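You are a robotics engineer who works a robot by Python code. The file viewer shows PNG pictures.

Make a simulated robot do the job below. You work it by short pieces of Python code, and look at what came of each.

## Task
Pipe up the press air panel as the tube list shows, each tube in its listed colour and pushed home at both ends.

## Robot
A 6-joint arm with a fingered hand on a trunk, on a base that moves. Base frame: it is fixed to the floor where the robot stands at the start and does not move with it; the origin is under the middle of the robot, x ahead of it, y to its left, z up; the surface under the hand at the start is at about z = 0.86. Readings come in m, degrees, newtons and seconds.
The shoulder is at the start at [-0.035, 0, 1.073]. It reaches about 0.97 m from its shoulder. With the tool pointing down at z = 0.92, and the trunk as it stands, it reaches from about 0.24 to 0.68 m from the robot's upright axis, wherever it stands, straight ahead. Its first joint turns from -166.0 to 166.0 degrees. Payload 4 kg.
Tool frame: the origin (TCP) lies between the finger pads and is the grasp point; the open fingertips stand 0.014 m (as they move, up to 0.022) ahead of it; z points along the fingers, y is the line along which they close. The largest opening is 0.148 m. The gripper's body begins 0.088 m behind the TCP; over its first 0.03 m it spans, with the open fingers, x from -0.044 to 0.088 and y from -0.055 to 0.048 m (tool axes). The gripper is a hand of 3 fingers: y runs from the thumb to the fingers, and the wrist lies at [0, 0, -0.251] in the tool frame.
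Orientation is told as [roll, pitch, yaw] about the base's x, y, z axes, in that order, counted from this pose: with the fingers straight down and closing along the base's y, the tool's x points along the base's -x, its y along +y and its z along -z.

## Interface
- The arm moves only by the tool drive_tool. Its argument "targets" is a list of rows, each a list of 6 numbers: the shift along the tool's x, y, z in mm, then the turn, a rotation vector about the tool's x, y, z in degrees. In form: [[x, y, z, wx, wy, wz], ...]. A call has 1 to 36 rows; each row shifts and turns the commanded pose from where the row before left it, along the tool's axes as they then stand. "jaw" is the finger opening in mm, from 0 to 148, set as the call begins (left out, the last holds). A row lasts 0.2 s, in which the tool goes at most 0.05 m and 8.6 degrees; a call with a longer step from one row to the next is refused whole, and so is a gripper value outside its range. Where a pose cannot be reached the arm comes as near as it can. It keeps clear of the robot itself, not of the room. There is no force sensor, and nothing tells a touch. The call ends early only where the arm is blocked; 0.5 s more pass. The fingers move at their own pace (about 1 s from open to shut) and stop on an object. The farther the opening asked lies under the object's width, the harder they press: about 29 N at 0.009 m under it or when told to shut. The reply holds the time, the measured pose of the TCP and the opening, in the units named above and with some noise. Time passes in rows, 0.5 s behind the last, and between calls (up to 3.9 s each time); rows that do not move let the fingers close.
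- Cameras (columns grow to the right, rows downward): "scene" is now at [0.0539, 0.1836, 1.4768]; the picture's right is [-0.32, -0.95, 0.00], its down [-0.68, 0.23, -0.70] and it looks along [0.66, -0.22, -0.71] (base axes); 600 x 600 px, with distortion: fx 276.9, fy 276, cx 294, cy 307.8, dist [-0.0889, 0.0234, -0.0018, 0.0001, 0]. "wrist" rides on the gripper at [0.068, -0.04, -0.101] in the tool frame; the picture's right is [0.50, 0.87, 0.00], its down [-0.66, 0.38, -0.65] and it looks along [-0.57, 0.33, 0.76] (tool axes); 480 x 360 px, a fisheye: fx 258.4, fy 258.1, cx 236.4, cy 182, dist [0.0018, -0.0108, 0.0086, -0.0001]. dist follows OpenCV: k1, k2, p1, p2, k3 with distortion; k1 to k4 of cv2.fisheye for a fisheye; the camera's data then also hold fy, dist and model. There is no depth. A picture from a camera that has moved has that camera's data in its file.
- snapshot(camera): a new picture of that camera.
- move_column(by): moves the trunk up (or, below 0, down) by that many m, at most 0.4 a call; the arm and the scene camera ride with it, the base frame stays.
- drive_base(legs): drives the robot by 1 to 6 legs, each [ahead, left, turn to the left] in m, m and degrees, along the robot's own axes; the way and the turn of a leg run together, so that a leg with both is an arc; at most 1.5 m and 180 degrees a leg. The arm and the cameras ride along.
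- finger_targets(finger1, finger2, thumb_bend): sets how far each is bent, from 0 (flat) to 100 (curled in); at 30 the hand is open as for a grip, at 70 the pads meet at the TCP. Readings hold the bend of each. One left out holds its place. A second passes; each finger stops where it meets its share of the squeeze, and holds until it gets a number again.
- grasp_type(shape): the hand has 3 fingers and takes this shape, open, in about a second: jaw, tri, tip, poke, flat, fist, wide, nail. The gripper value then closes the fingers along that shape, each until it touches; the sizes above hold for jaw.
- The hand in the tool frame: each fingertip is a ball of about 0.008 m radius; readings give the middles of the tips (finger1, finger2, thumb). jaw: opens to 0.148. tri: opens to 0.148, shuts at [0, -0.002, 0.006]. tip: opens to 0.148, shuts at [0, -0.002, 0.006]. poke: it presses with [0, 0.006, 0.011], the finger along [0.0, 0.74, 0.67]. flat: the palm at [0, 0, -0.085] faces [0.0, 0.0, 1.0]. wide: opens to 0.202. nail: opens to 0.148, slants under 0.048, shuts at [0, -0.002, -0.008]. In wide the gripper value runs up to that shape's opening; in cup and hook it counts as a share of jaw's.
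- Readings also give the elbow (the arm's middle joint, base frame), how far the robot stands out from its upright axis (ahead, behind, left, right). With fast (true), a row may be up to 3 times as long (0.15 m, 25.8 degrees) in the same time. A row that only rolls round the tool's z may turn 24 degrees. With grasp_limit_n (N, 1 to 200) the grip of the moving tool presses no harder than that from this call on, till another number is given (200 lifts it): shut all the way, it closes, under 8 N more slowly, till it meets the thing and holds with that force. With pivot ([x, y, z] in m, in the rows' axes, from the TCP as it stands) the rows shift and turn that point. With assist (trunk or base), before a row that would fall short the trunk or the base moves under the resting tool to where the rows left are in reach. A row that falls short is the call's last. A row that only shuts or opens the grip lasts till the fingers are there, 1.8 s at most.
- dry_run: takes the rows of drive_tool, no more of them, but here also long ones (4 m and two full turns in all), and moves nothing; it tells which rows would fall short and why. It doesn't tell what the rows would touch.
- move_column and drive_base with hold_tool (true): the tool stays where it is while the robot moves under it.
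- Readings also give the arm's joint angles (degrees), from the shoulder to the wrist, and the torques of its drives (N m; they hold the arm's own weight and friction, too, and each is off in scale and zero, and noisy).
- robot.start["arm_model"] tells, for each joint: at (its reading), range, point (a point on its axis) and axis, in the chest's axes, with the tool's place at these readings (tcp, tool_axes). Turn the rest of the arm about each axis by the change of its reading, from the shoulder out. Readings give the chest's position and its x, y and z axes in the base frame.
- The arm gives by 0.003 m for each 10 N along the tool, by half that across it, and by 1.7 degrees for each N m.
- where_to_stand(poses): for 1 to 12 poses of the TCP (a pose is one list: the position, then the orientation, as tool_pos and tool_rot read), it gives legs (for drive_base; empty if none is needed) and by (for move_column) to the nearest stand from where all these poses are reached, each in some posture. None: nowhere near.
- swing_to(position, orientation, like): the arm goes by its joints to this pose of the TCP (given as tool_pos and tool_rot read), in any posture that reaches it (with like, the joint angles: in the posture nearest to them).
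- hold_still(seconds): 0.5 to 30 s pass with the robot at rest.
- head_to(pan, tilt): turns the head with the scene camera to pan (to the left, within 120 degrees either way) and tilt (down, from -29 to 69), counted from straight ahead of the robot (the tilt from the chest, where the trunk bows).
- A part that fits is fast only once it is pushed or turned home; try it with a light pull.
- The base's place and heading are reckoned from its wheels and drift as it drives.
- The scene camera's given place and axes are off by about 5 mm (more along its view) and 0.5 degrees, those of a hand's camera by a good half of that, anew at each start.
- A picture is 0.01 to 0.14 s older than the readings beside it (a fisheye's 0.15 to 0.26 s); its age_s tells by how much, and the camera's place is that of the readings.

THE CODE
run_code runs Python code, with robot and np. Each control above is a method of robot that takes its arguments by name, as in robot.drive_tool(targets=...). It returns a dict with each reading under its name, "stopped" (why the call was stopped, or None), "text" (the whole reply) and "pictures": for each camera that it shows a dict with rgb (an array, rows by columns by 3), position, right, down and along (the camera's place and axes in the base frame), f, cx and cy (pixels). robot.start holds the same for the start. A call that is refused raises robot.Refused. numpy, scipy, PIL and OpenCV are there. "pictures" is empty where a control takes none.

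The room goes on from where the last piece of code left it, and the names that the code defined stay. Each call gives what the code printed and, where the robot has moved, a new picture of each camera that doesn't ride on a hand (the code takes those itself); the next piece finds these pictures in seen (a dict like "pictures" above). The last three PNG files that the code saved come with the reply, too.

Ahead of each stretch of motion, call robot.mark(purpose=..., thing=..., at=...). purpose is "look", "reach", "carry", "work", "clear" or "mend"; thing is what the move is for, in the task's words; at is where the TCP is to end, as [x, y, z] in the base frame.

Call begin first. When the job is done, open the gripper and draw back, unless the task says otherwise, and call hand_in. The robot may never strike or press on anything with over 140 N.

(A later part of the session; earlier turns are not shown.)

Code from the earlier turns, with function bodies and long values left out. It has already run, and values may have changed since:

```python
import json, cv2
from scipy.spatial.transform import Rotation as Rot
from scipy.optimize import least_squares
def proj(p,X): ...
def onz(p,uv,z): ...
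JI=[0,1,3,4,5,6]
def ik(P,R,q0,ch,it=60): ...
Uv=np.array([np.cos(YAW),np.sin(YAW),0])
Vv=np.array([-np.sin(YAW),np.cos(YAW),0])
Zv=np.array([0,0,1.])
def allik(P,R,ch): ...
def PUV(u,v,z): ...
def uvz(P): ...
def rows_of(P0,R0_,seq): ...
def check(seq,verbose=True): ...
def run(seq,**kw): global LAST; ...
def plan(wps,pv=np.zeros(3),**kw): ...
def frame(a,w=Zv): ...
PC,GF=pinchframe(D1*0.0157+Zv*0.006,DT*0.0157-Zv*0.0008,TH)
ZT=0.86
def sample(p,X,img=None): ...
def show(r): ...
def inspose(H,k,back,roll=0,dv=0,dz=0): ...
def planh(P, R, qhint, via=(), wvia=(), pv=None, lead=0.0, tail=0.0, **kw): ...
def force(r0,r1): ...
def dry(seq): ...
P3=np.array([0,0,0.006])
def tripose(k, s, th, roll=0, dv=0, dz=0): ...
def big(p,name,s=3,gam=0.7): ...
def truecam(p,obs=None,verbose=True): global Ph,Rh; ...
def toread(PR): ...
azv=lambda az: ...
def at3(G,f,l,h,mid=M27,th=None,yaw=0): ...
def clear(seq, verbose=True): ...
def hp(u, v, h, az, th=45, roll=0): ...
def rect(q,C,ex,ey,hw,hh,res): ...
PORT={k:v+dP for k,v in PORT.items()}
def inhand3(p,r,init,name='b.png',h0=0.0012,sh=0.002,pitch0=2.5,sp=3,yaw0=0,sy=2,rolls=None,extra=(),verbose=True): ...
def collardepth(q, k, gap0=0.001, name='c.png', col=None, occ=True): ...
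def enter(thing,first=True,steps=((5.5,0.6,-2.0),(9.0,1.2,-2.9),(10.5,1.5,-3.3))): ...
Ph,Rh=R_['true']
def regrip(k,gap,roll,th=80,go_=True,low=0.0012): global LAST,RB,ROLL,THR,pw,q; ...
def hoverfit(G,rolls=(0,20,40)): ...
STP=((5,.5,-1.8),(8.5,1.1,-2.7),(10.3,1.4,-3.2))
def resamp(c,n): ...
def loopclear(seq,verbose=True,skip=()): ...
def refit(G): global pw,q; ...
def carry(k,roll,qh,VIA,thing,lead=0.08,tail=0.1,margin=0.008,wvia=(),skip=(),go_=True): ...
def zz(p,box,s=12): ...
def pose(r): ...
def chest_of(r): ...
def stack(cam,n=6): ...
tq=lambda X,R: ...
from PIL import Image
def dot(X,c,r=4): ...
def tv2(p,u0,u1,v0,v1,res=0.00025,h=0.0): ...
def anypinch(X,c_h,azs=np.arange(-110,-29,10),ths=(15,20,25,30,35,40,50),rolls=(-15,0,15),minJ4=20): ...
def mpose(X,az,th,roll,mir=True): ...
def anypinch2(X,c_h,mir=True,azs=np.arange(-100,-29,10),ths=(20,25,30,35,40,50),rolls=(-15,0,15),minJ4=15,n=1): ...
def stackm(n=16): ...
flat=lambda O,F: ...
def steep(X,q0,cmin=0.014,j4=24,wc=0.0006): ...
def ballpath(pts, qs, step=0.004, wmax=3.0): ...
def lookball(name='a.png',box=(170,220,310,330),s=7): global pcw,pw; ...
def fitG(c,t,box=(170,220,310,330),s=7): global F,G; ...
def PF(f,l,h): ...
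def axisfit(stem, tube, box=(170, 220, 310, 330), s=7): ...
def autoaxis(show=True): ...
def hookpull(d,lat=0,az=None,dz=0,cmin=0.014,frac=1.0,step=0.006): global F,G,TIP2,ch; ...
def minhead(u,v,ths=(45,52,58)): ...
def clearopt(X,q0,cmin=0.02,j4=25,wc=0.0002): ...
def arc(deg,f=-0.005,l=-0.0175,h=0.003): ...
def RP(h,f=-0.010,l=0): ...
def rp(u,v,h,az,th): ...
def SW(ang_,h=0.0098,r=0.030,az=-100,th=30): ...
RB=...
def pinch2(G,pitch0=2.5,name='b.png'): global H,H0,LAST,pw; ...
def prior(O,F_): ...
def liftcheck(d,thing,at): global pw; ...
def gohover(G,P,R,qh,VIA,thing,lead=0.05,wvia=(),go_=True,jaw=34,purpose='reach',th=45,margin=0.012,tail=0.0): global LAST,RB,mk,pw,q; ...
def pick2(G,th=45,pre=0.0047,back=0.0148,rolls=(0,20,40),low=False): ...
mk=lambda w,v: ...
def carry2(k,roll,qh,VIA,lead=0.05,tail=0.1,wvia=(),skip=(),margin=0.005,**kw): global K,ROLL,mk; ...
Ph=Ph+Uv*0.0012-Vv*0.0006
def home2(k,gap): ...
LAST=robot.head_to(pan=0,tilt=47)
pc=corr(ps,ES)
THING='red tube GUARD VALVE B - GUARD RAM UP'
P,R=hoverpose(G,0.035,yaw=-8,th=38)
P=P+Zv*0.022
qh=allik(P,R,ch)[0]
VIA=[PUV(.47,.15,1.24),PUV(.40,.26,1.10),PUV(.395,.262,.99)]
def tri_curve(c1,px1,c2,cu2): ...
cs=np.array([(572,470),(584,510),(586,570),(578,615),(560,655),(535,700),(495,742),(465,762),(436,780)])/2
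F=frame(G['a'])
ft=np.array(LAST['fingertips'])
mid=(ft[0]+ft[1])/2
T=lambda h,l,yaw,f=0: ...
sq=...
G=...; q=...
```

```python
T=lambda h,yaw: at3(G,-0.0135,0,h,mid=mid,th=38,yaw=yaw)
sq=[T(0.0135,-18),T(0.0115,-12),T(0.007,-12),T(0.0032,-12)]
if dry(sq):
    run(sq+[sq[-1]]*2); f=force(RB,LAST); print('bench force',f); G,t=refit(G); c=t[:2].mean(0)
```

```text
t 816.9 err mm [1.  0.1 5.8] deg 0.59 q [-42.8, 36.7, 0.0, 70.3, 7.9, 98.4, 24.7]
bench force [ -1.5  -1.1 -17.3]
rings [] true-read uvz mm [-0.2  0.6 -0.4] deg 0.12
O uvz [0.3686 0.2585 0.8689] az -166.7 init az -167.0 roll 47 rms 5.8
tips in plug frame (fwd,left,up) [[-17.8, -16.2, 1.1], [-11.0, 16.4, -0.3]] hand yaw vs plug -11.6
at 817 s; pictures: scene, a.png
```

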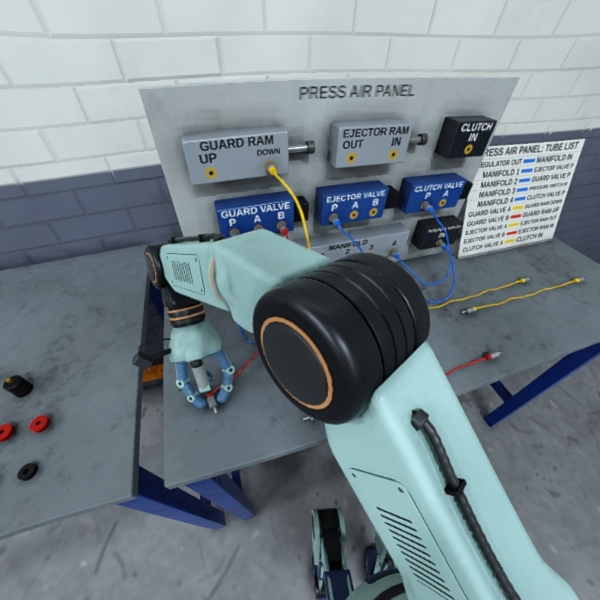

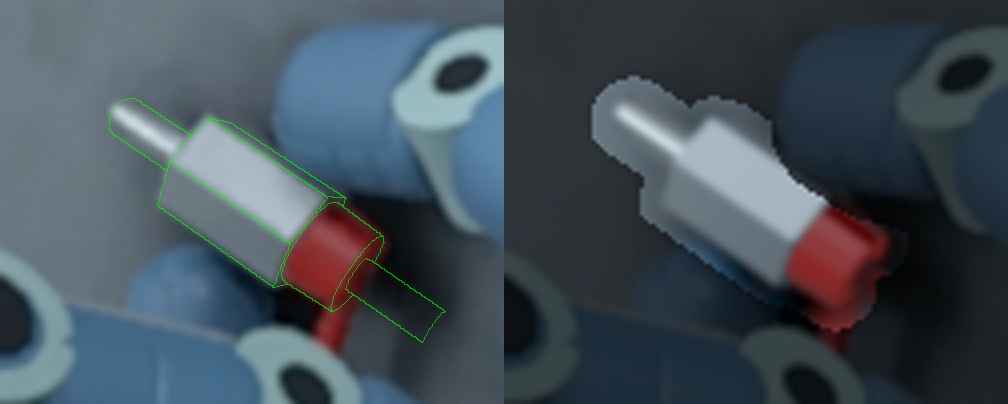

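```python
Hpre=dict(O=Rh.T@(G['O']-Ph),a=Rh.T@G['a'],roll=G['roll'])
LAST=robot.finger_targets(finger1=75,finger2=75); show(LAST); ft=np.array(LAST['fingertips'])
if (ft[0,1]+ft[1,1])/2>0.0038: LAST=robot.finger_targets(finger1=75,finger2=75); show(LAST); ft=np.array(LAST['fingertips'])
print('F',force(RB,LAST)); pw=stack('wrist',8); mid=(ft[0]+ft[1])/2; a=Rot.from_rotvec(-GF[:,2]*np.radians(6)).apply(Hpre['a'])
H=H0=inhand3(pw,LAST,dict(O=mid+a*0.0125-GF[:,2]*0.001,a=a,roll=0),rolls=(0,15,30,45),pitch0=8.5,yaw0=5,sy=6)
```

```text
817.8 fingers [67.0, 67.0, 100.0] [[0.0137, 0.0046, 0.0054], [-0.0143, 0.0032, 0.0063], [0.0001, 0.0274, -0.0391]] 0.0365
818.7 fingers [68.0, 68.0, 100.0] [[0.0127, 0.0029, 0.0052], [-0.0127, 0.0023, 0.0053], [0.0003, 0.0287, -0.0376]] 0.0368
F [-0.4 -0.2 -0.4]
pinch in plug frame mm [-13.   -0.3   2.2] yaw,pitch [5.6 8.8] roll 39 tip(G) [30.3  2.9  6.3] rms 6.32
at 819 s; pictures: scene, b.png
```

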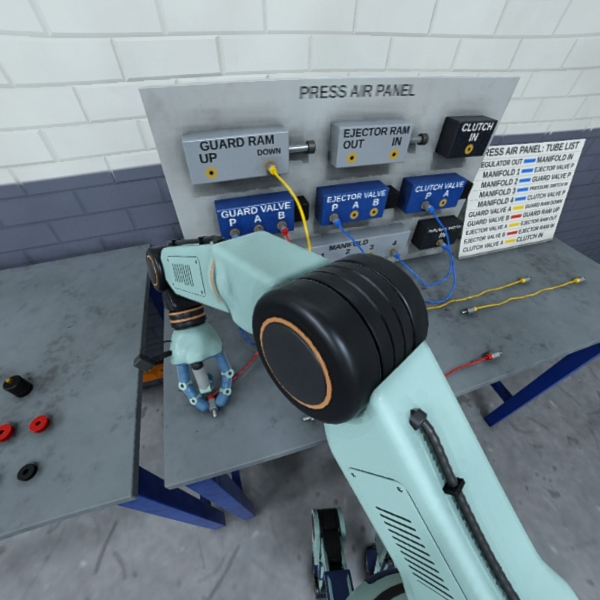

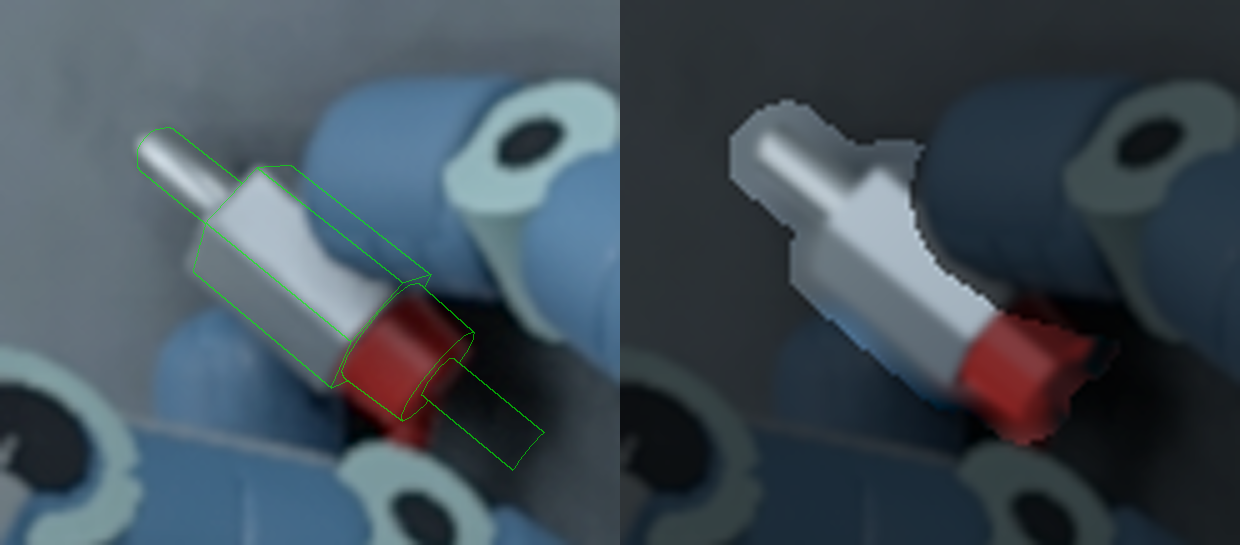

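```python
ok=liftcheck(Zv*0.035+azv(-50)*0.008,THING,inspose(H,'GU',0.014,-10)[0])
if ok:
    VIA=[PUV(.385,.255,.99),PUV(.42,.25,1.13),PUV(.51,.20,1.21)]
    carry('GU',-10,[-47,14,56,148,-76,25],VIA,THING,go_=False,lead=0.08,tail=0.08,skip=('GB-tail',))
```

```text
tips [[0.0127, 0.0029, 0.0052], [-0.0127, 0.0023, 0.0053]] dist 25.4
[array([ -50.,   14.,   58.,  -39.,   75., -146.]), array([-50.,  14.,  58., 141., -75.,  34.])]
[0.387 0.254 0.908] az -178 el -8 roll -1
[0.385 0.255 0.944] az 175 el -13 roll -7
[0.385 0.255 0.966] az 162 el -16 roll -15
[0.385 0.255 0.988] az 147 el -17 roll -24
[0.386 0.255 1.012] az 133 el -17 roll -32
[0.39  0.255 1.039] az 118 el -15 roll -40
[0.397 0.254 1.068] az 104 el -11 roll -47
[0.407 0.253 1.098] az 91 el -4 roll -52
[0.419 0.25  1.127] az 78 el 3 roll -53
[0.435 0.243 1.155] az 65 el 9 roll -48
[0.457 0.23  1.18 ] az 51 el 12 roll -41
[0.479 0.217 1.199] az 37 el 13 roll -34
[0.501 0.205 1.209] az 24 el 10 roll -26
[0.52  0.196 1.209] az 11 el 4 roll -19
[0.539 0.187 1.205] az 0 el -3 roll -13
[0.57  0.174 1.186] az -7 el -7 roll -11
[0.576 0.172 1.18 ] az -7 el -8 roll -11
rows 32 ok True ikerr 0.0 qend [-50.  14.  58. 141. -75.  34.] min [-59. -22.  58.   8. -75.  25.] max [-31.  35. 126. 141. 102.  34.] step [4. 5. 8. 8. 8. 2.] zmin 0.8985 umax 0.5876
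panel clearance mm 33.4 (31, 'f21')
loops 0.046
at 820 s; pictures: scene
```

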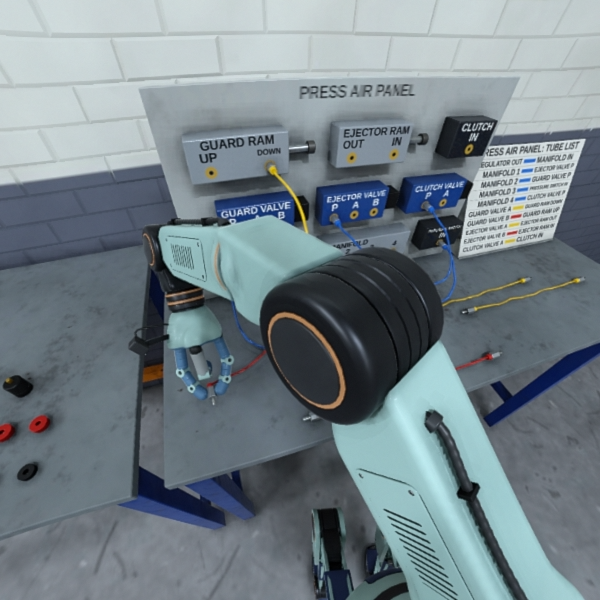

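```python
ch=chest_of(LAST)
for a in [(.385,.25,.12,150,38),(.39,.24,.20,110,42),(.40,.23,.26,75,45),(.44,.215,.32,45,45),(.49,.20,.35,20,42)]:
    print(a,allik(*hp(*a),ch))
for wv in ([(30,85,62),(45,45,100),(105,-20,62)],[(28,88,60),(40,55,95),(75,5,88),(125,-45,50)]):
    carry('GU',-10,[-47,14,56,148,-76,25],[PUV(.385,.25,.99),PUV(.41,.235,1.13),PUV(.51,.195,1.21)],THING,go_=False,lead=0.06,tail=0.06,skip=('GB-tail',),wvia=wv)
```

```text
(0.385, 0.25, 0.12, 150, 38) [array([-37.,  21.,  77.,  22.,  96.,  49.]), array([ -37.,   21.,   77., -158.,  -96., -131.])]
(0.39, 0.24, 0.2, 110, 42) [array([-31.,   6.,  89.,  36.,  82.,  76.]), array([ -31.,    6.,   89., -144.,  -82., -104.])]
(0.4, 0.23, 0.26, 75, 45) [array([-31.,  -9.,  99.,  38.,  62., 105.]), array([ -31.,   -9.,   99., -142.,  -62.,  -75.])]
(0.44, 0.215, 0.32, 45, 45) [array([-40., -12.,  94.,  14.,  49., 149.]), array([ -40.,  -12.,   94., -166.,  -49.,  -31.])]
(0.49, 0.2, 0.35, 20, 42) [array([ -47.,   -5.,   80.,  -16.,   55., -170.]), array([-47.,  -5.,  80., 164., -55.,  10.])]
[array([ -50.,   14.,   58.,  -39.,   75., -146.]), array([-50.,  14.,  58., 141., -75.,  34.])]
[0.387 0.254 0.908] az -179 el -8 roll -1
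[0.386 0.252 0.941] az 172 el -9 roll -2
[0.385 0.251 0.967] az 157 el -9 roll -2
[0.385 0.25  0.992] az 142 el -8 roll -3
[0.386 0.248 1.019] az 127 el -7 roll -4
[0.389 0.246 1.045] az 112 el -6 roll -4
[0.393 0.244 1.068] az 98 el -5 roll -4
[0.398 0.241 1.091] az 83 el -1 roll -4
[0.405 0.238 1.115] az 70 el 5 roll -5
[0.413 0.233 1.137] az 59 el 14 roll -8
[0.428 0.227 1.159] az 48 el 23 roll -9
[0.453 0.217 1.183] az 34 el 27 roll -9
[0.485 0.204 1.204] az 19 el 22 roll -8
[0.513 0.194 1.21 ] az 8 el 12 roll -8
[0.538 0.185 1.205] az -1 el 0 roll -9
[0.57  0.174 1.186] az -7 el -7 roll -11
[0.576 0.172 1.18 ] az -7 el -8 roll -11
rows 32 ok True ikerr 0.0 qend [-50.  14.  58. 141. -75.  34.] min [-56. -24.  58.   8. -75.  25.] max [-31.  35. 123. 141. 102. 100.] step [ 5.  7. 12. 13. 12. 10.] zmin 0.8986 umax 0.5876
panel clearance mm 33.4 (31, 'f21')
loops 0.043
[array([ -50.,   14.,   58.,  -39.,   75., -146.]), array([-50.,  14.,  58., 141., -75.,  34.])]
[0.387 0.254 0.908] az -179 el -8 roll -1
[0.386 0.253 0.939] az 172 el -9 roll -1
[0.385 0.251 0.961] az 157 el -8 roll -1
[0.385 0.25  0.983] az 142 el -7 roll -1
[0.385 0.249 1.006] az 127 el -7 roll -1
[0.387 0.248 1.028] az 113 el -7 roll 0
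[0.39  0.246 1.049] az 98 el -6 roll 0
[0.394 0.243 1.073] az 83 el -3 roll -2
[0.4   0.24  1.099] az 72 el 4 roll -8
[0.407 0.237 1.121] az 60 el 13 roll -10
[0.416 0.232 1.141] az 47 el 21 roll -8
[0.434 0.224 1.166] az 32 el 26 roll -4
[0.463 0.213 1.19 ] az 18 el 22 roll -4
[0.494 0.201 1.207] az 9 el 12 roll -6
[0.528 0.189 1.208] az 0 el 0 roll -8
[0.57  0.174 1.186] az -7 el -7 roll -11
[0.576 0.172 1.18 ] az -7 el -8 roll -11
rows 32 ok True ikerr 0.0 qend [-50.  14.  58. 141. -75.  34.] min [-57. -25.  58.   8. -75.  25.] max [-31.  35. 126. 141. 102.  95.] step [ 5.  8. 12. 12. 11. 10.] zmin 0.8986 umax 0.5876
panel clearance mm 33.4 (31, 'f21')
loop GA-GD 38 mm (8, 'body', [0.506, 0.062, 1.158])
loops 0.038
at 820 s; pictures: none, as the robot has not moved
```

```python
e=carry2('GU',-10,[-47,14,56,148,-76,25],[PUV(.385,.25,.99),PUV(.41,.235,1.13),PUV(.51,.195,1.21)],lead=0.06,tail=0.06,skip=('GB-tail',),wvia=[(30,85,62),(45,45,100),(105,-20,62)],pitch0=10,sp=2.5,yaw0=3,sy=3)
```

```text
rows 32 ok True ikerr 0.0 qend [-50.  14.  58. 141. -75.  34.] min [-56. -24.  58.   8. -75.  25.] max [-31.  35. 123. 141. 102. 100.] step [ 5.  7. 12. 13. 12. 10.] zmin 0.8986 umax 0.5876
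panel clearance mm 33.4 (31, 'f21')
DRY: would fall short: row 23, 24, 25, 26, 27, 28, 29, 30, 31 (row 23: the arm can't take that pose from this posture; short by 0.013 m and 5.0 degrees; another posture of the arm reaches the last pose; with assist the robot looks for a place from which the rows are in reach)
fingertips at the last pose,
DRY: would fall short: row 25, 26, 27, 28, 29, 30, 31, 32, 33, 34 (row 25: the arm can't take that pose from this posture; short by 0.008 m and 3.0 degrees; another posture of the arm reaches the last pose; with assist the robot looks for a place from which the rows are in reach)
fingertips at the last p
DRY: would fall short: row 27, 28, 29, 30, 31, 32, 33, 34, 35, 36 (row 27: the arm can't take that pose from this posture; short by 0.005 m and 2.0 degrees; another posture of the arm reaches the last pose; with assist the robot looks for a place from which the rows are in reach)
fingertips at the last p
DRY: would fall short: row 31, 32, 33, 34, 35, 36 (row 31: the arm can't take that pose from this posture; short by 0.011 m and 4.0 degrees; another posture of the arm reaches the last pose; with assist the robot looks for a place from which the rows are in reach)
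fingertips at the last pose, as now bent
DRY: would fall short: row 34, 35, 36 (row 34: the arm can't take that pose from this posture; short by 0.011 m and 4.0 degrees; another posture of the arm reaches the last pose; with assist the robot looks for a place from which the rows are in reach)
fingertips at the last pose, as now bent (base frame
t 827.8 err mm [-140.7    4.7   -3.6] deg 55.51 q [-44.4, -23.3, 0.0, 122.3, 71.4, 0.0, 90.3]
out of reach, approached as far as the arm can: row 2 (row 2: the arm can't take that pose from this posture; short by 0.012 m and 5.0 degrees)
joints allow a turn about the tool's z of: [170.0, -360.0]
trunk travel left (down, up): [-0.112, 0.205]
robot x, y, heading: [-0.0009, -0.0002, -0.0]
stands out: [0.395, 0.317, 0.36, 0.26]
chest position: [-0.0638, 0.001, 0.9685]
chest axes: [[0.9775, 0.0, -0.2108], [0.0, 1.
Traceback (most recent call last):
  File "code523", line 2, in <module>
    e=carry2('GU',-10,[-47,14,56,148,-76,25],[PUV(.385,.25,.99),PUV(.41,.235,1.13),PUV(.51,.195,1.21)],lead=0.06,tail=0.06,skip=('GB-tail',),wvia=[(30,85,62),(45,45,100),(105,-20,62)],pitch0=10,sp=2.5,yaw0=3,sy=3)
  File "code504", line 8, in carry2
    go(mk,rest=2); ft=np.array(LAST['fingertips'])
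    ~~^^^^^^^^^^^
  File "code205", line 8, in go
    if np.linalg.norm(pose(r)[0]-seq[-1][0])>0.008: print(r['text'][380:800]); raise RuntimeError('fell short')
                                                                               ^^^^^^^^^^^^^^^^^^^^^^^^^^^^^^^^
RuntimeError: fell short
at 828 s; pictures: scene
```

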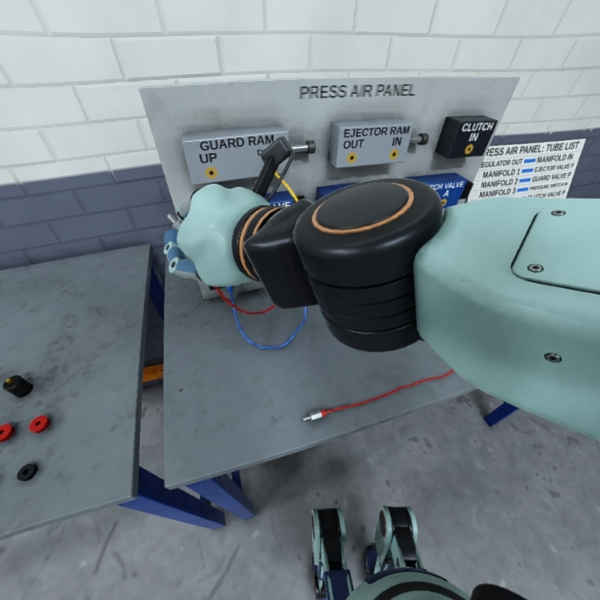

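```python
import inspect
ps=stack('scene',6); pw=stack('wrist',4)
Image.fromarray(ps['rgb'].astype(np.uint8)).resize((1200,1200),Image.LANCZOS).save('a.png')
Image.fromarray(pw['rgb'].astype(np.uint8)).resize((960,720),Image.LANCZOS).save('b.png')
print({k:v for k,v in LAST.items() if k not in('pictures','text')})
print(uvz(pose(LAST)[0]))
```

```text
{'stopped': None, 'time': 827.8, 'tool_pos': [0.3666, 0.3373, 1.1862], 'tool_rot': [-72.1, 9.0, 139.3], 'opening': 0.037, 'shape': 'fingers', 'bend': [68.0, 68.0, 100.0], 'fingertips': [[0.0127, 0.0029, 0.0052], [-0.013, 0.0008, 0.0045], [0.0003, 0.0287, -0.0376]], 'joint angles': [-44.4, -23.3, 0.0, 122.3, 71.4, 0.0, 90.3], 'joint torques': [-1.37, -7.96, -0.18, -9.95, -0.06, 0.02, -0.08], 'elbow': [-0.0403, -0.0768, 1.329], 'out of reach, approached as far as the arm can': "row 2 (row 2: the arm can't take that pose from this posture; short by 0.012 m and 5.0 degrees)", "joints allow a turn about the tool's z of": [170.0, -360.0], 'trunk travel left (down, up)': [-0.112, 0.205], 'robot x, y, heading': [-0.0009, -0.0002, -0.0], 'stands out': [0.395, 0.317, 0.36, 0.26], 'chest position': [-0.0638, 0.001, 0.9685], 'chest axes': [[0.9775, 0.0, -0.2108], [0.0, 1.0, -0.0001], [0.2108, 0.0001, 0.9775]], 'head pan, tilt': [0.0, 46.9]}
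[0.4456 0.2191 1.1862]
at 828 s; pictures: a.png, b.png
```

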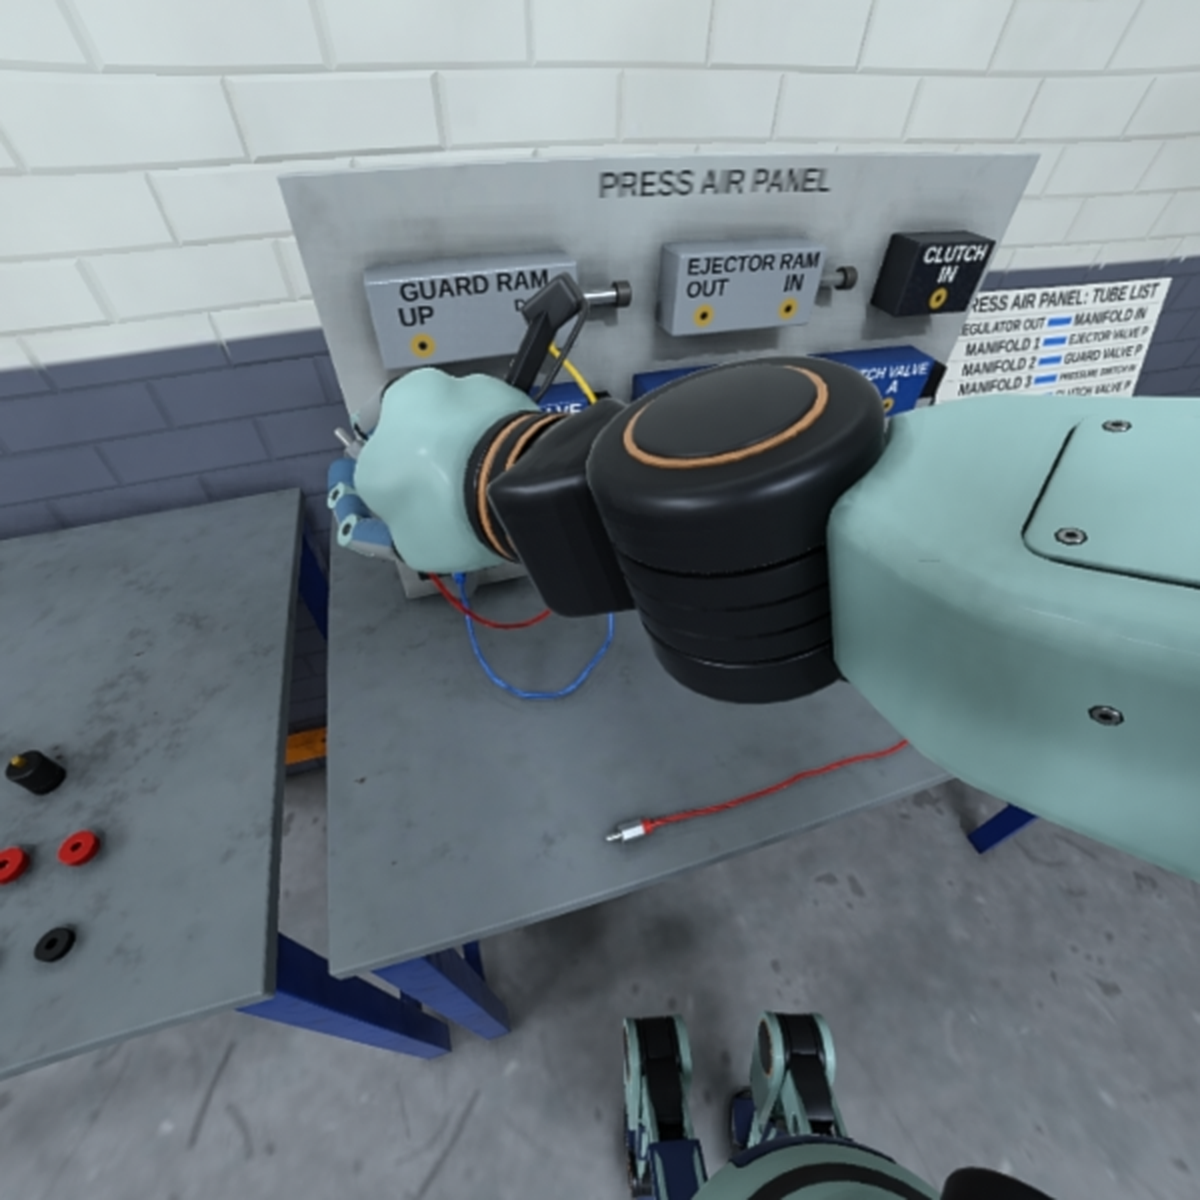

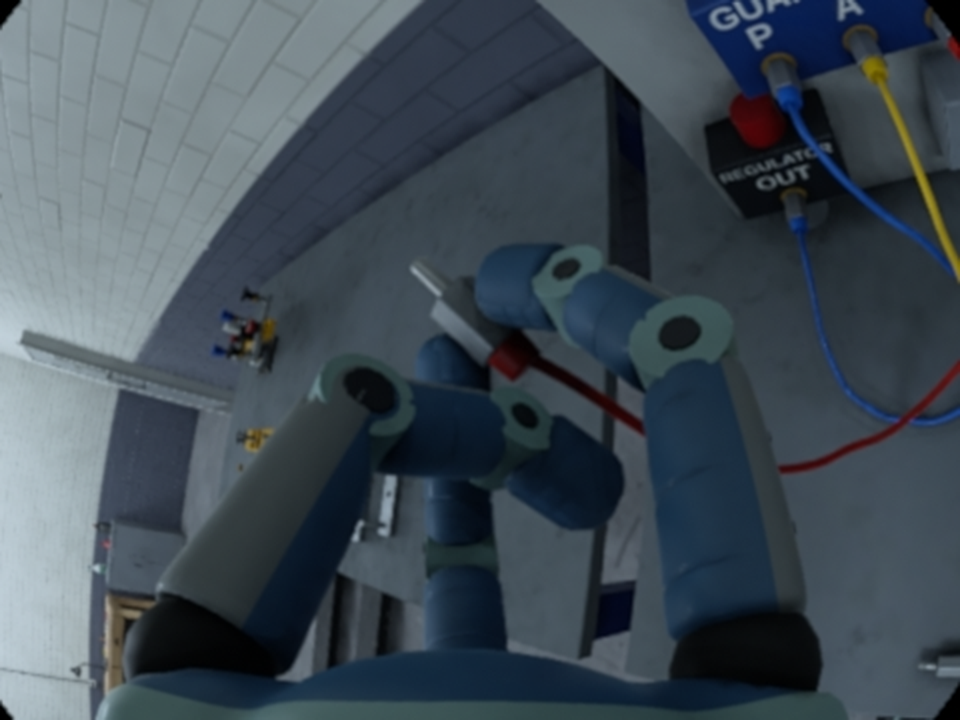

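```python
def dry(seq):
    s=list(seq)
    if len(s)>36: s=[s[i] for i in np.linspace(0,len(s)-1,36).round().astype(int)]
    t=robot.dry_run(targets=rows_of(*pose(LAST),s))['text']; ok=t.startswith('every row')
    if not ok: print('DRY:',t[:300])
    return ok
def qtrace(seq,k=2):
    ch=chest_of(LAST); qq=np.array(LAST['joint angles'])[JI]; Pp,Rp=pose(LAST)
    for i,(P_,R_) in enumerate(seq):
        for f in (0.25,0.5,0.75,1):
            Pi=Pp+(P_-Pp)*f; Ri=Rp@Rot.from_rotvec(f*Rot.from_matrix(Rp.T@R_).as_rotvec()).as_matrix(); qq,e=ik(Pi,Ri,qq,ch)
        Pp,Rp=P_,R_
        if i%k==0 or i==len(seq)-1:
            a_=R_@GF[:,0]; print(i,qq.round(),uvz(P_+R_@PC).round(3),'az',round(np.degrees(np.arctan2(a_@Vv,a_@Uv))),'el',round(np.degrees(np.arcsin(a_[2]))))
P0,R0_=pose(LAST); print(uvz(P0+R0_@PC))
for roll in (-10,0,10,-20):
    P,R=inspose(H,'GU',.014,roll); print(roll,allik(P,R,chest_of(LAST)))
P,R=inspose(H,'GU',.014,-10)
for VIA in ([PUV(.50,.19,1.21)],[PUV(.51,.18,1.19)],[]):
    sq=planh(P,R,np.array([-50,14,58,141,-75,34.]),via=VIA,lead=0.05,tail=0.1,w=7.5,v=0.034)
    print(check(sq),clear(sq),loopclear(sq,skip=('GB-tail',)),dry(sq)); qtrace(sq)
```

```text
[0.4492 0.2196 1.1769]
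-10 [array([ -50.,   14.,   58.,  -39.,   75., -146.]), array([-50.,  14.,  58., 141., -75.,  34.])]
0 [array([ -46.,   11.,   61.,  -29.,   69., -146.]), array([-46.,  11.,  61., 151., -69.,  34.])]
10 [array([ -41.,    8.,   64.,  -18.,   63., -147.]), array([-41.,   8.,  64., 162., -63.,  33.])]
-20 [array([ -53.,   17.,   57.,  -48.,   80., -147.]), array([-53.,  17.,  57., 132., -80.,  33.])]
rows 11 ok False ikerr 0.0003 qend [-50.  14.  58. 141. -75.  34.] min [-57. -23.  58.   3. -75.  34.] max [-44.  14. 122. 141.   0. 159.] step [ 4.  6. 11. 78. 11. 76.] zmin 1.1634 umax 0.5876
panel clearance mm 33.4 (10, 'f21')
False 0.03342978833335497 0.0687103450342673 True
0 [-44. -23. 121.   3.   0. 159.] [0.454 0.216 1.183] az 36 el 27
2 [-51. -20. 117.  90. -20.  75.] [0.478 0.2   1.204] az 24 el 28
4 [-56. -13. 104. 108. -39.  61.] [0.504 0.189 1.21 ] az 12 el 20
6 [-56.  -3.  87. 123. -56.  48.] [0.529 0.182 1.206] az 2 el 9
8 [-52.   8.  66. 138. -71.  37.] [0.555 0.176 1.195] az -5 el -4
10 [-50.  14.  58. 141. -75.  34.] [0.576 0.172 1.18 ] az -7 el -8
rows 11 ok False ikerr 0.0005 qend [-50.  14.  58. 141. -75.  34.] min [-56. -23.  58.   6. -75.  34.] max [-43.  14. 122. 141.   0. 155.] step [ 4.  6. 12. 74. 11. 72.] zmin 1.16 umax 0.5876
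panel clearance mm 33.4 (10, 'f21')
False 0.033429894958607376 0.06871025783297259 True
0 [-43. -23. 122.   6.   0. 155.] [0.455 0.214 1.179] az 36 el 27
2 [-50. -20. 118.  89. -19.  76.] [0.479 0.195 1.187] az 24 el 26
4 [-55. -13. 107. 107. -38.  62.] [0.505 0.182 1.19 ] az 12 el 19
6 [-55.  -4.  90. 122. -54.  49.] [0.53  0.175 1.189] az 2 el 8
8 [-52.   8.  69. 137. -70.  38.] [0.554 0.172 1.186] az -5 el -4
10 [-50.  14.  58. 141. -75.  34.] [0.576 0.172 1.18 ] az -7 el -8
rows 11 ok True ikerr 0.0 qend [-50.  14.  58. 141. -75.  34.] min [-56. -23.  58.  71. -75.  34.] max [-44.  14. 122. 141.   0.  90.] step [ 4.  5. 11. 21. 11. 21.] zmin 1.1577 umax 0.5876
panel clearance mm 33.4 (10, 'f21')
True 0.03343001055774708 0.06871021844744948 True
0 [-44. -23. 121.  92.  -1.  70.] [0.456 0.217 1.177] az 36 el 27
2 [-51. -18. 117.  90. -20.  75.] [0.484 0.207 1.178] az 25 el 25
4 [-56. -11. 106. 107. -38.  61.] [0.511 0.197 1.179] az 13 el 18
6 [-56.  -2.  89. 122. -54.  49.] [0.534 0.188 1.179] az 3 el 8
8 [-52.   9.  68. 136. -70.  38.] [0.556 0.18  1.18 ] az -5 el -4
10 [-50.  14.  58. 141. -75.  34.] [0.576 0.172 1.18 ] az -7 el -8
at 828 s; pictures: scene
```

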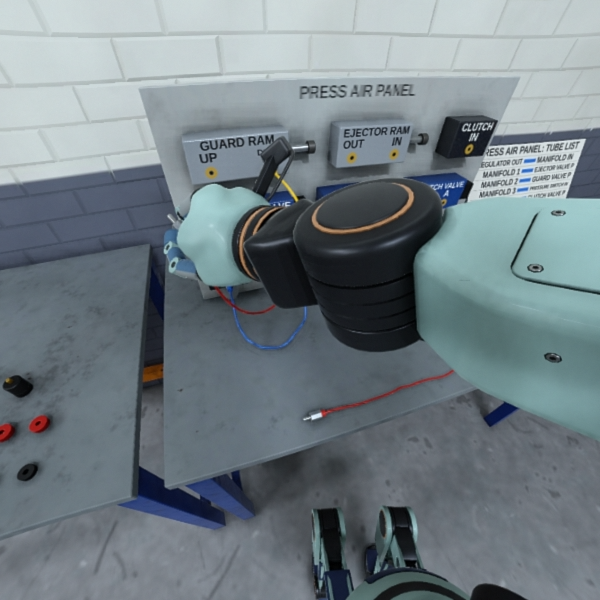

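```python
P,R=inspose(H,'GU',.014,-10)
sq=planh(P,R,np.array([-50,14,58,141,-75,34.]),via=[],lead=0.0,tail=0.1,w=7.5,v=0.034); print(check(sq),dry(sq)); qtrace(sq,1)
robot.mark(purpose='carry',thing=THING,at=P.round(3).tolist()); print(THING)
e=carry2('GU',-10,[-50,14,58,141,-75,34],[],lead=0.0,skip=('GB-tail',),pitch0=10,sp=2.5,yaw0=3,sy=3); print(e)
```

```text
rows 11 ok True ikerr 0.0 qend [-50.  14.  58. 141. -75.  34.] min [-56. -23.  58.  71. -75.  34.] max [-44.  14. 122. 141.   0.  90.] step [ 4.  5. 11.  9. 10.  7.] zmin 1.1577 umax 0.5876
True True
0 [-45. -23. 122.  78.  -3.  84.] [0.453 0.218 1.177] az 35 el 27
1 [-48. -21. 121.  82. -11.  81.] [0.466 0.213 1.177] az 30 el 27
2 [-52. -18. 117.  92. -21.  74.] [0.482 0.207 1.178] az 24 el 25
3 [-55. -15. 112. 100. -31.  67.] [0.496 0.202 1.178] az 18 el 21
4 [-56. -11. 105. 108. -39.  61.] [0.509 0.197 1.178] az 13 el 17
5 [-56.  -6.  98. 115. -47.  55.] [0.521 0.193 1.179] az 8 el 13
6 [-56.  -2.  89. 122. -55.  49.] [0.533 0.188 1.179] az 3 el 7
7 [-55.   3.  79. 129. -62.  43.] [0.544 0.184 1.179] az -1 el 2
8 [-52.   9.  68. 137. -70.  38.] [0.556 0.18  1.18 ] az -5 el -5
9 [-50.  13.  60. 141. -75.  34.] [0.569 0.175 1.18 ] az -6 el -8
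10 [-50.  14.  58. 141. -75.  34.] [0.576 0.172 1.18 ] az -7 el -8
red tube GUARD VALVE B - GUARD RAM UP
rows 11 ok True ikerr 0.0 qend [-50.  14.  58. 141. -75.  34.] min [-56. -23.  58.  71. -75.  34.] max [-44.  14. 122. 141.   0.  90.] step [ 4.  5. 11.  9. 10.  7.] zmin 1.1577 umax 0.5876
panel clearance mm 33.4 (10, 'f21')
t 830.7 err mm [-0.6 -1.3 -0.4] deg 0.44 q [-49.7, 13.6, 0.0, 58.9, 140.6, -74.5, 34.8]
830.7 fingers [68.0, 68.0, 100.0] [[0.0127, 0.0029, 0.0052], [-0.013, 0.0008, 0.0045], [0.0003, 0.0287, -0.0376]] 0.0366
pinch in plug frame mm [-12.9  -0.1   3.5] yaw,pitch [ 0.7 10.4] roll 43 tip(G) [30.7  0.6  6.6] rms 4.79
  GU [1.4 0.9] q 0.048 r 9.55 True
rings ['GU'] cam shift uvz mm [-0.1 -1.3 -0.6] res px [ 0.02 -0.02]
tip-port uvz mm [-15.   -5.3   1.8] yaw,pitch [-4.9  2.9]
patches ['GU', 'GUl', 't4', 't5', 't6']
[-15.0081  -5.3146   1.822 ]
at 831 s; pictures: scene, b.png, w.png
```

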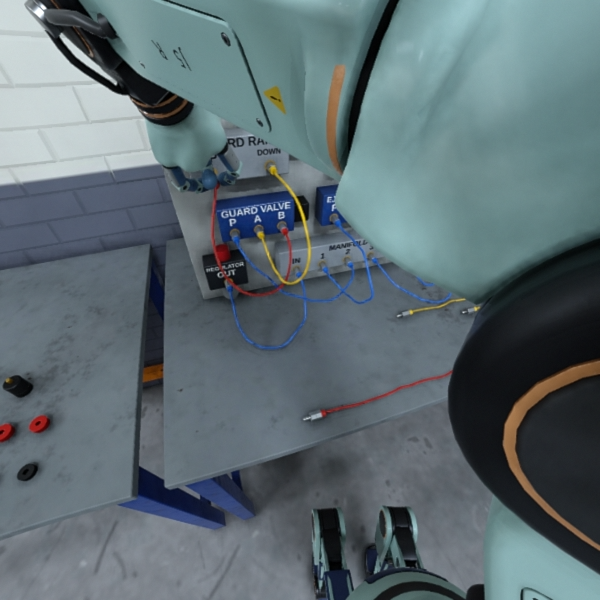

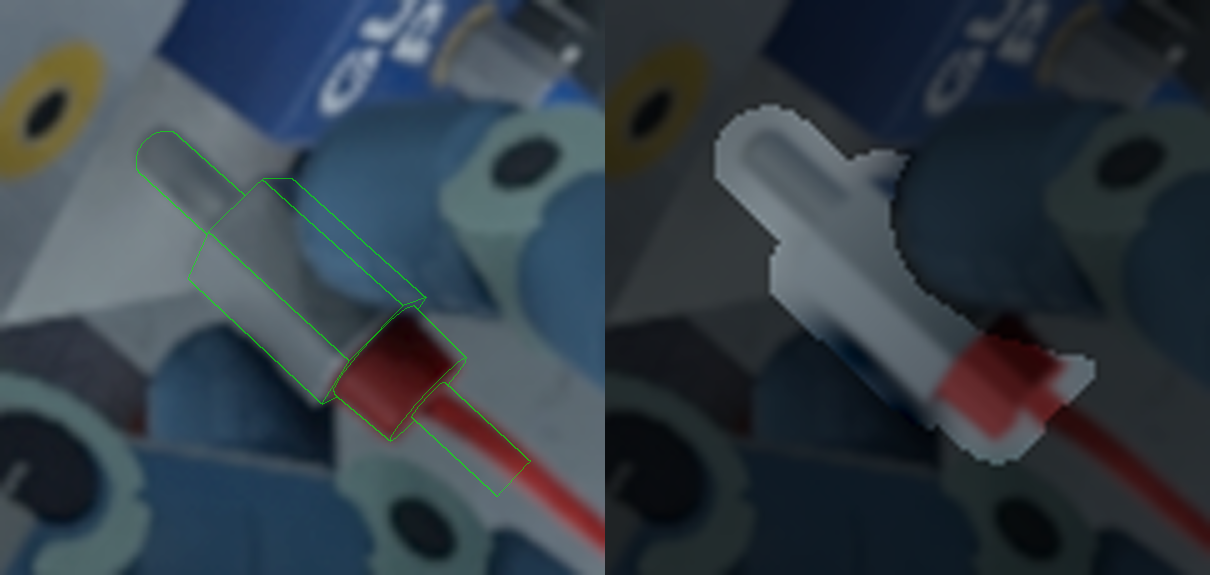

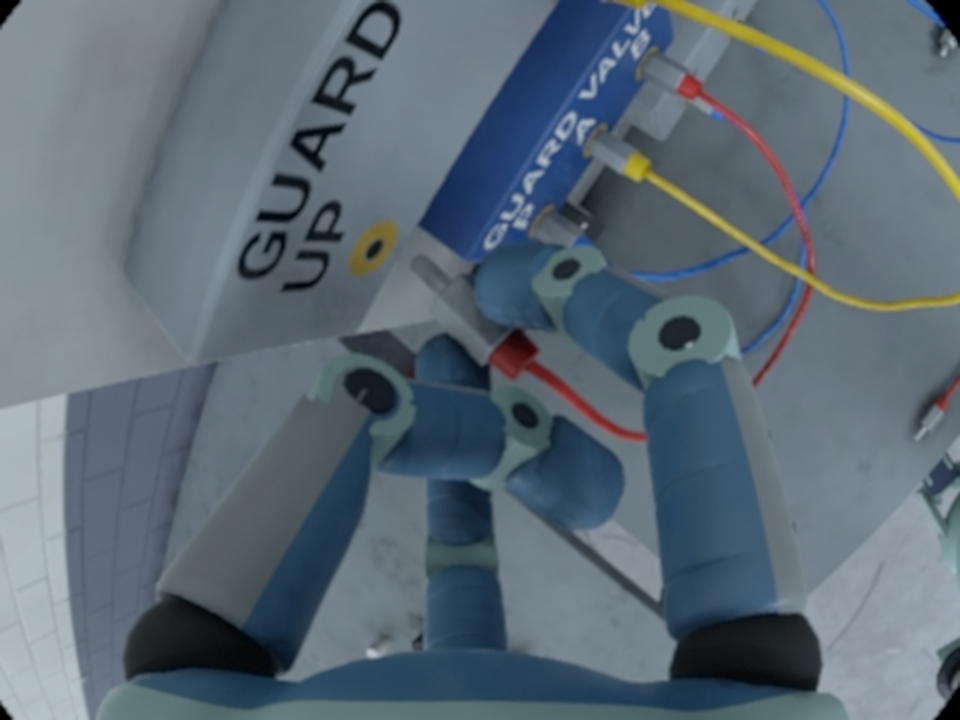

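```python
dep=enter(THING,steps=STP); print(dep)
```

```text
t 832.0 err mm [ 1.2 -0.4  1.8] deg 0.18 q [-47.3, 17.7, 0.0, 50.6, 146.4, -76.7, 24.8]
mouth hand [1.  0.8 0.3] collar shift fwd,side [-0.  -0.4] cc 0.98 depth 1.0 F [ 0.5 -0.3  0.2]
t 832.8 err mm [-1.5  2.   0.1] deg 0.23 q [-47.1, 18.4, 0.0, 49.4, 146.6, -77.1, 24.3]
5 hand [3.9 0.2 0.8] collar shift fwd,side [-0.6  0. ] cc 0.974 depth 3.3 F [ 2.5 -0.7  0.3]
t 833.7 err mm [-1.5 -1.2 -1.3] deg 0.0 q [-46.9, 19.3, 0.0, 47.9, 146.8, -77.5, 23.8]
8.5 hand [ 7.8 -0.2  1.1] collar shift fwd,side [-0.9 -0.2] cc 0.966 depth 6.9 F [ 3.1 -0.8  0.5]
6.901821500093245
at 834 s; pictures: scene, a.png
```

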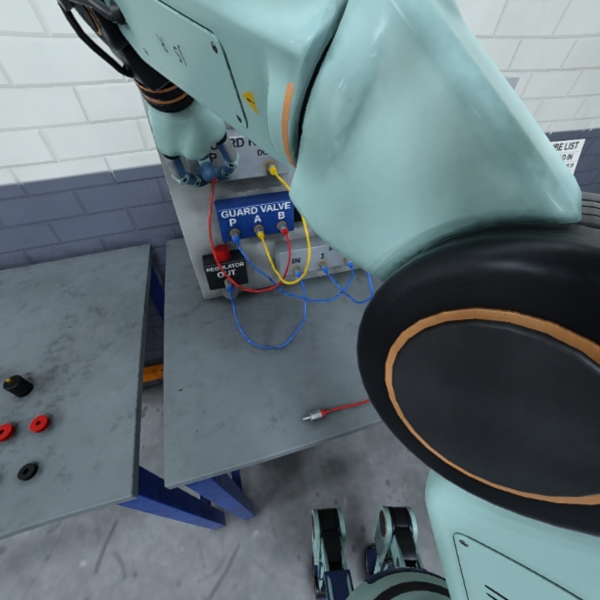

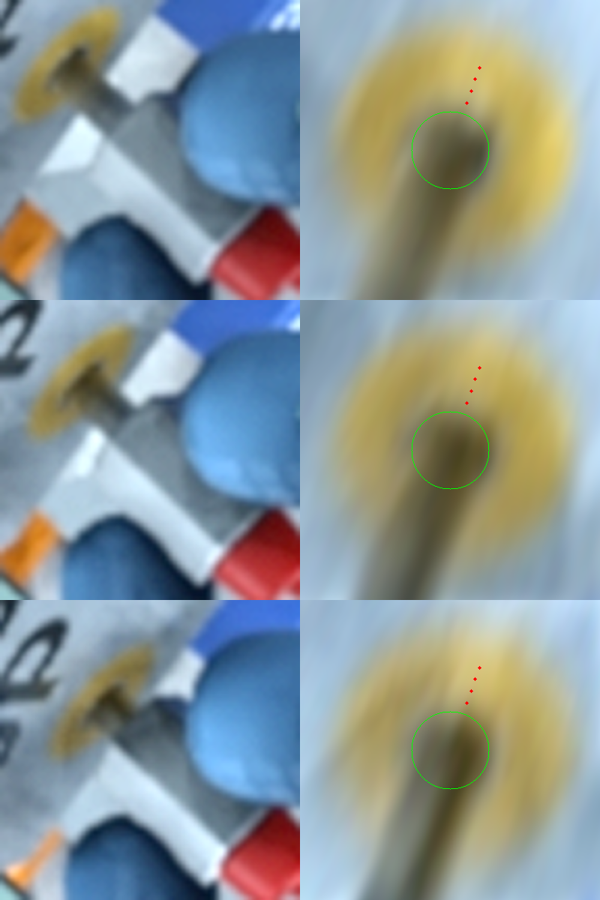

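```python
gap=.014-dep*1e-3
for ro in (-10,-5,0,-15):
    P,R=toread(tripose('GU',gap+.03,80,ro)); print(ro,allik(P,R,chest_of(LAST)), round(loopclear([(P,R)],skip=('GB-tail',)),3))
    try: print(regrip('GU',gap,ro,th=80,go_=False))
    except Exception as e: print(e)
```

```text
-10 [array([-48.,  -3., 108.,  65., -36., 106.]), array([ -48.,   -3.,  108., -115.,   36.,  -74.])] 0.051
rows 9 ok True ikerr 0.0 qend [-48.  -3. 109.  65. -36. 106.] min [-50.  -3.  48.  65. -78.  24.] max [-47.  19. 109. 147. -35. 106.] step [ 1.  4.  9. 17.  9. 16.] zmin 1.1456 umax 0.5964
True
-5 [array([-47.,  -3., 109.,  64., -35., 112.]), array([ -47.,   -3.,  109., -116.,   35.,  -68.])] 0.052
rows 9 ok True ikerr 0.0 qend [-47.  -3. 109.  64. -35. 112.] min [-49.  -4.  48.  64. -78.  24.] max [-47.  19. 109. 147. -33. 112.] step [ 1.  5.  9. 18.  9. 18.] zmin 1.1491 umax 0.5964
True
0 [array([-47.,  -4., 109.,  63., -34., 117.]), array([ -47.,   -4.,  109., -117.,   34.,  -63.])] 0.053
rows 10 ok True ikerr 0.0 qend [-47.  -4. 109.  63. -34. 118.] min [-49.  -4.  48.  63. -78.  24.] max [-47.  19. 109. 147. -32. 118.] step [ 1.  4.  8. 17.  8. 17.] zmin 1.1492 umax 0.5964
True
-15 [array([-48.,  -3., 108.,  66., -38., 101.]), array([ -48.,   -3.,  108., -114.,   38.,  -79.])] 0.051
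rows 9 ok True ikerr 0.0 qend [-48.  -3. 108.  65. -38. 101.] min [-51.  -3.  48.  65. -78.  24.] max [-47.  19. 108. 147. -37. 101.] step [ 1.  4.  9. 16.  8. 15.] zmin 1.1423 umax 0.5964
True
at 834 s; pictures: scene
```

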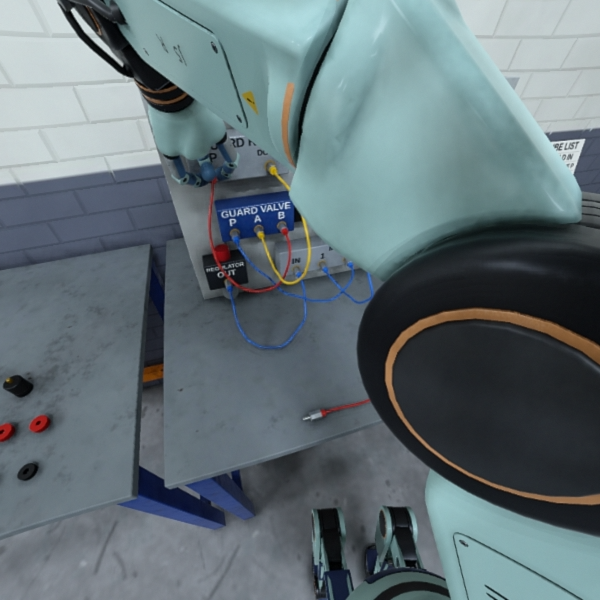

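```python
regrip('GU',gap,-10,th=80); big(pw,'w.png',2)
```

```text
t 837.5 err mm [-0.   1.4 -0.6] deg 0.1 q [-47.8, -3.0, 0.0, 108.6, 64.6, -36.4, 106.6]
rings [] true-read uvz mm [-0.6 -1.3  0.2] deg 0.23
P3 [-35.9   2.   -3.2]
at 838 s; pictures: scene, c.png, w.png
```

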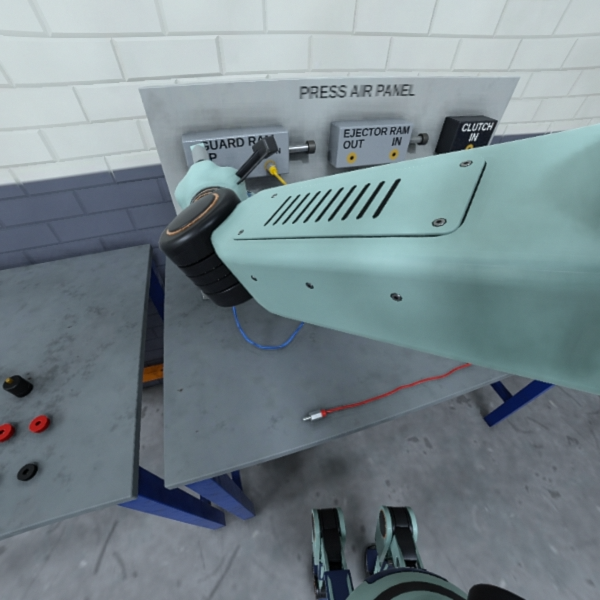

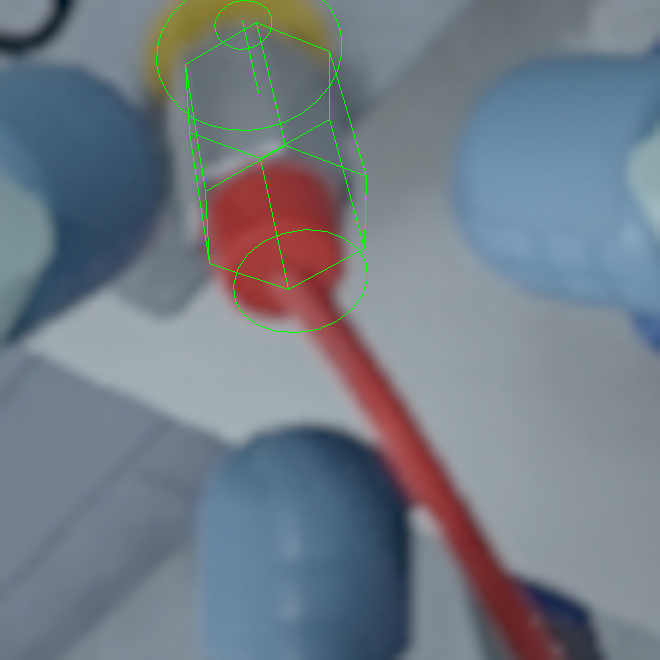

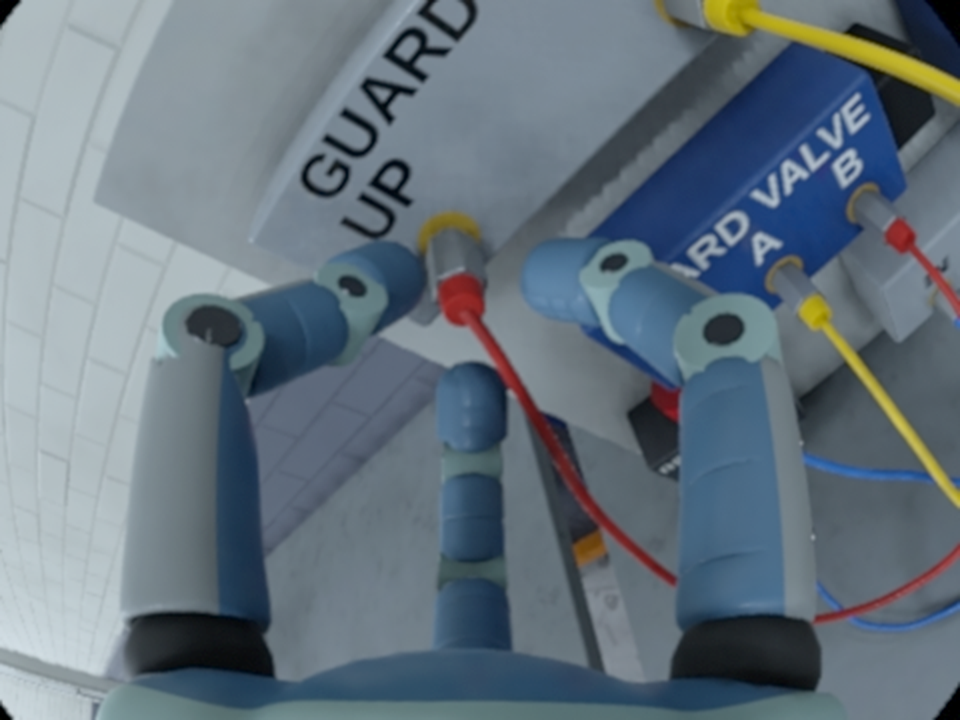

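```python
def ringarc(q,k,name='a.png'):
    # outer edge of the yellow ring, where it shows: circle of r=9.5 mm in the face plane
    I=q['rgb'].astype(float); Y=((I[...,0]+I[...,1])/2-I[...,2])/(I.mean(2)+20); Y=Y[...,None]
    pts=[]; rs=np.arange(0.005,0.0145,0.0001)
    for t in np.radians(np.arange(0,360,6)):
        d=np.cos(t)*Vv+np.sin(t)*Zv; X=PORT[k]+rs[:,None]*d; y=sample(q,X,Y)[0][:,0]
        hi=y.max(); i=y.argmax(); lo=y[i:].min()
        if hi<0.45 or lo>0.05: continue
        j=i+np.argmax(y[i:]<(hi+lo)/2); 
        if j>=len(rs)-5: continue
        pts.append(rs[j]*np.array([np.cos(t),np.sin(t)]))
    pts=np.array(pts)*1000; s=least_squares(lambda c:np.linalg.norm(pts-c,axis=1)-9.55,[0,0],loss='soft_l1',f_scale=0.2)
    print(len(pts),'ring centre v,z mm',s.x.round(2),'rms',np.sqrt(np.mean(s.fun**2)).round(2))
    J=rect(q,PORT[k],-Vv,-Zv,0.018,0.018,0.00006)[0]; J=(255*(np.clip(J/J.max(),0,1))**0.8).astype(np.uint8).copy(); c=J.shape[0]//2
    for p_ in pts: cv2.circle(J,(int(c-p_[0]/0.06),int(c-p_[1]/0.06)),2,(255,0,0),-1)
    cv2.circle(J,(int(c-s.x[0]/0.06),int(c-s.x[1]/0.06)),int(9.55/0.06),(0,255,0),1); Image.fromarray(J).save(name); return s.x
off=ringarc(q,'GU')
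```

```text
33 ring centre v,z mm [1.01 0.79] rms 0.1
at 838 s; pictures: a.png
```

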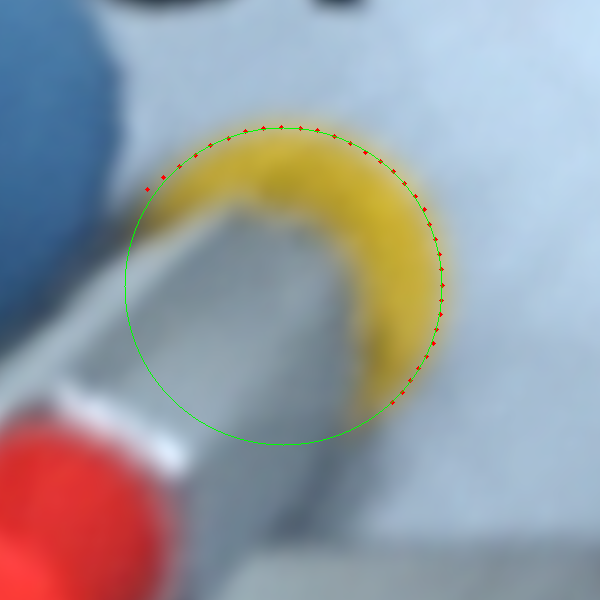

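```python
def ringfix(k,name='a.png'):
    global q,Ph
    o=ringarc(q,k,name); d=(Vv*o[0]+Zv*o[1])*1e-3; Ph=Ph-d; q=dict(q); q['position']=q['position']-d; print('P3',(uvz(Ph+Rh@P3-PORT[k])*1000).round(1))
ringfix('GU')
f=collardepth(q,'GU',gap0=0.006,name='b.png')
```

```text
33 ring centre v,z mm [1.01 0.79] rms 0.1
P3 [-35.9   1.   -4. ]
GU gap mm 5.9 off [ 0.5 -0.4] rms 9.0
at 838 s; pictures: a.png, b.png
```

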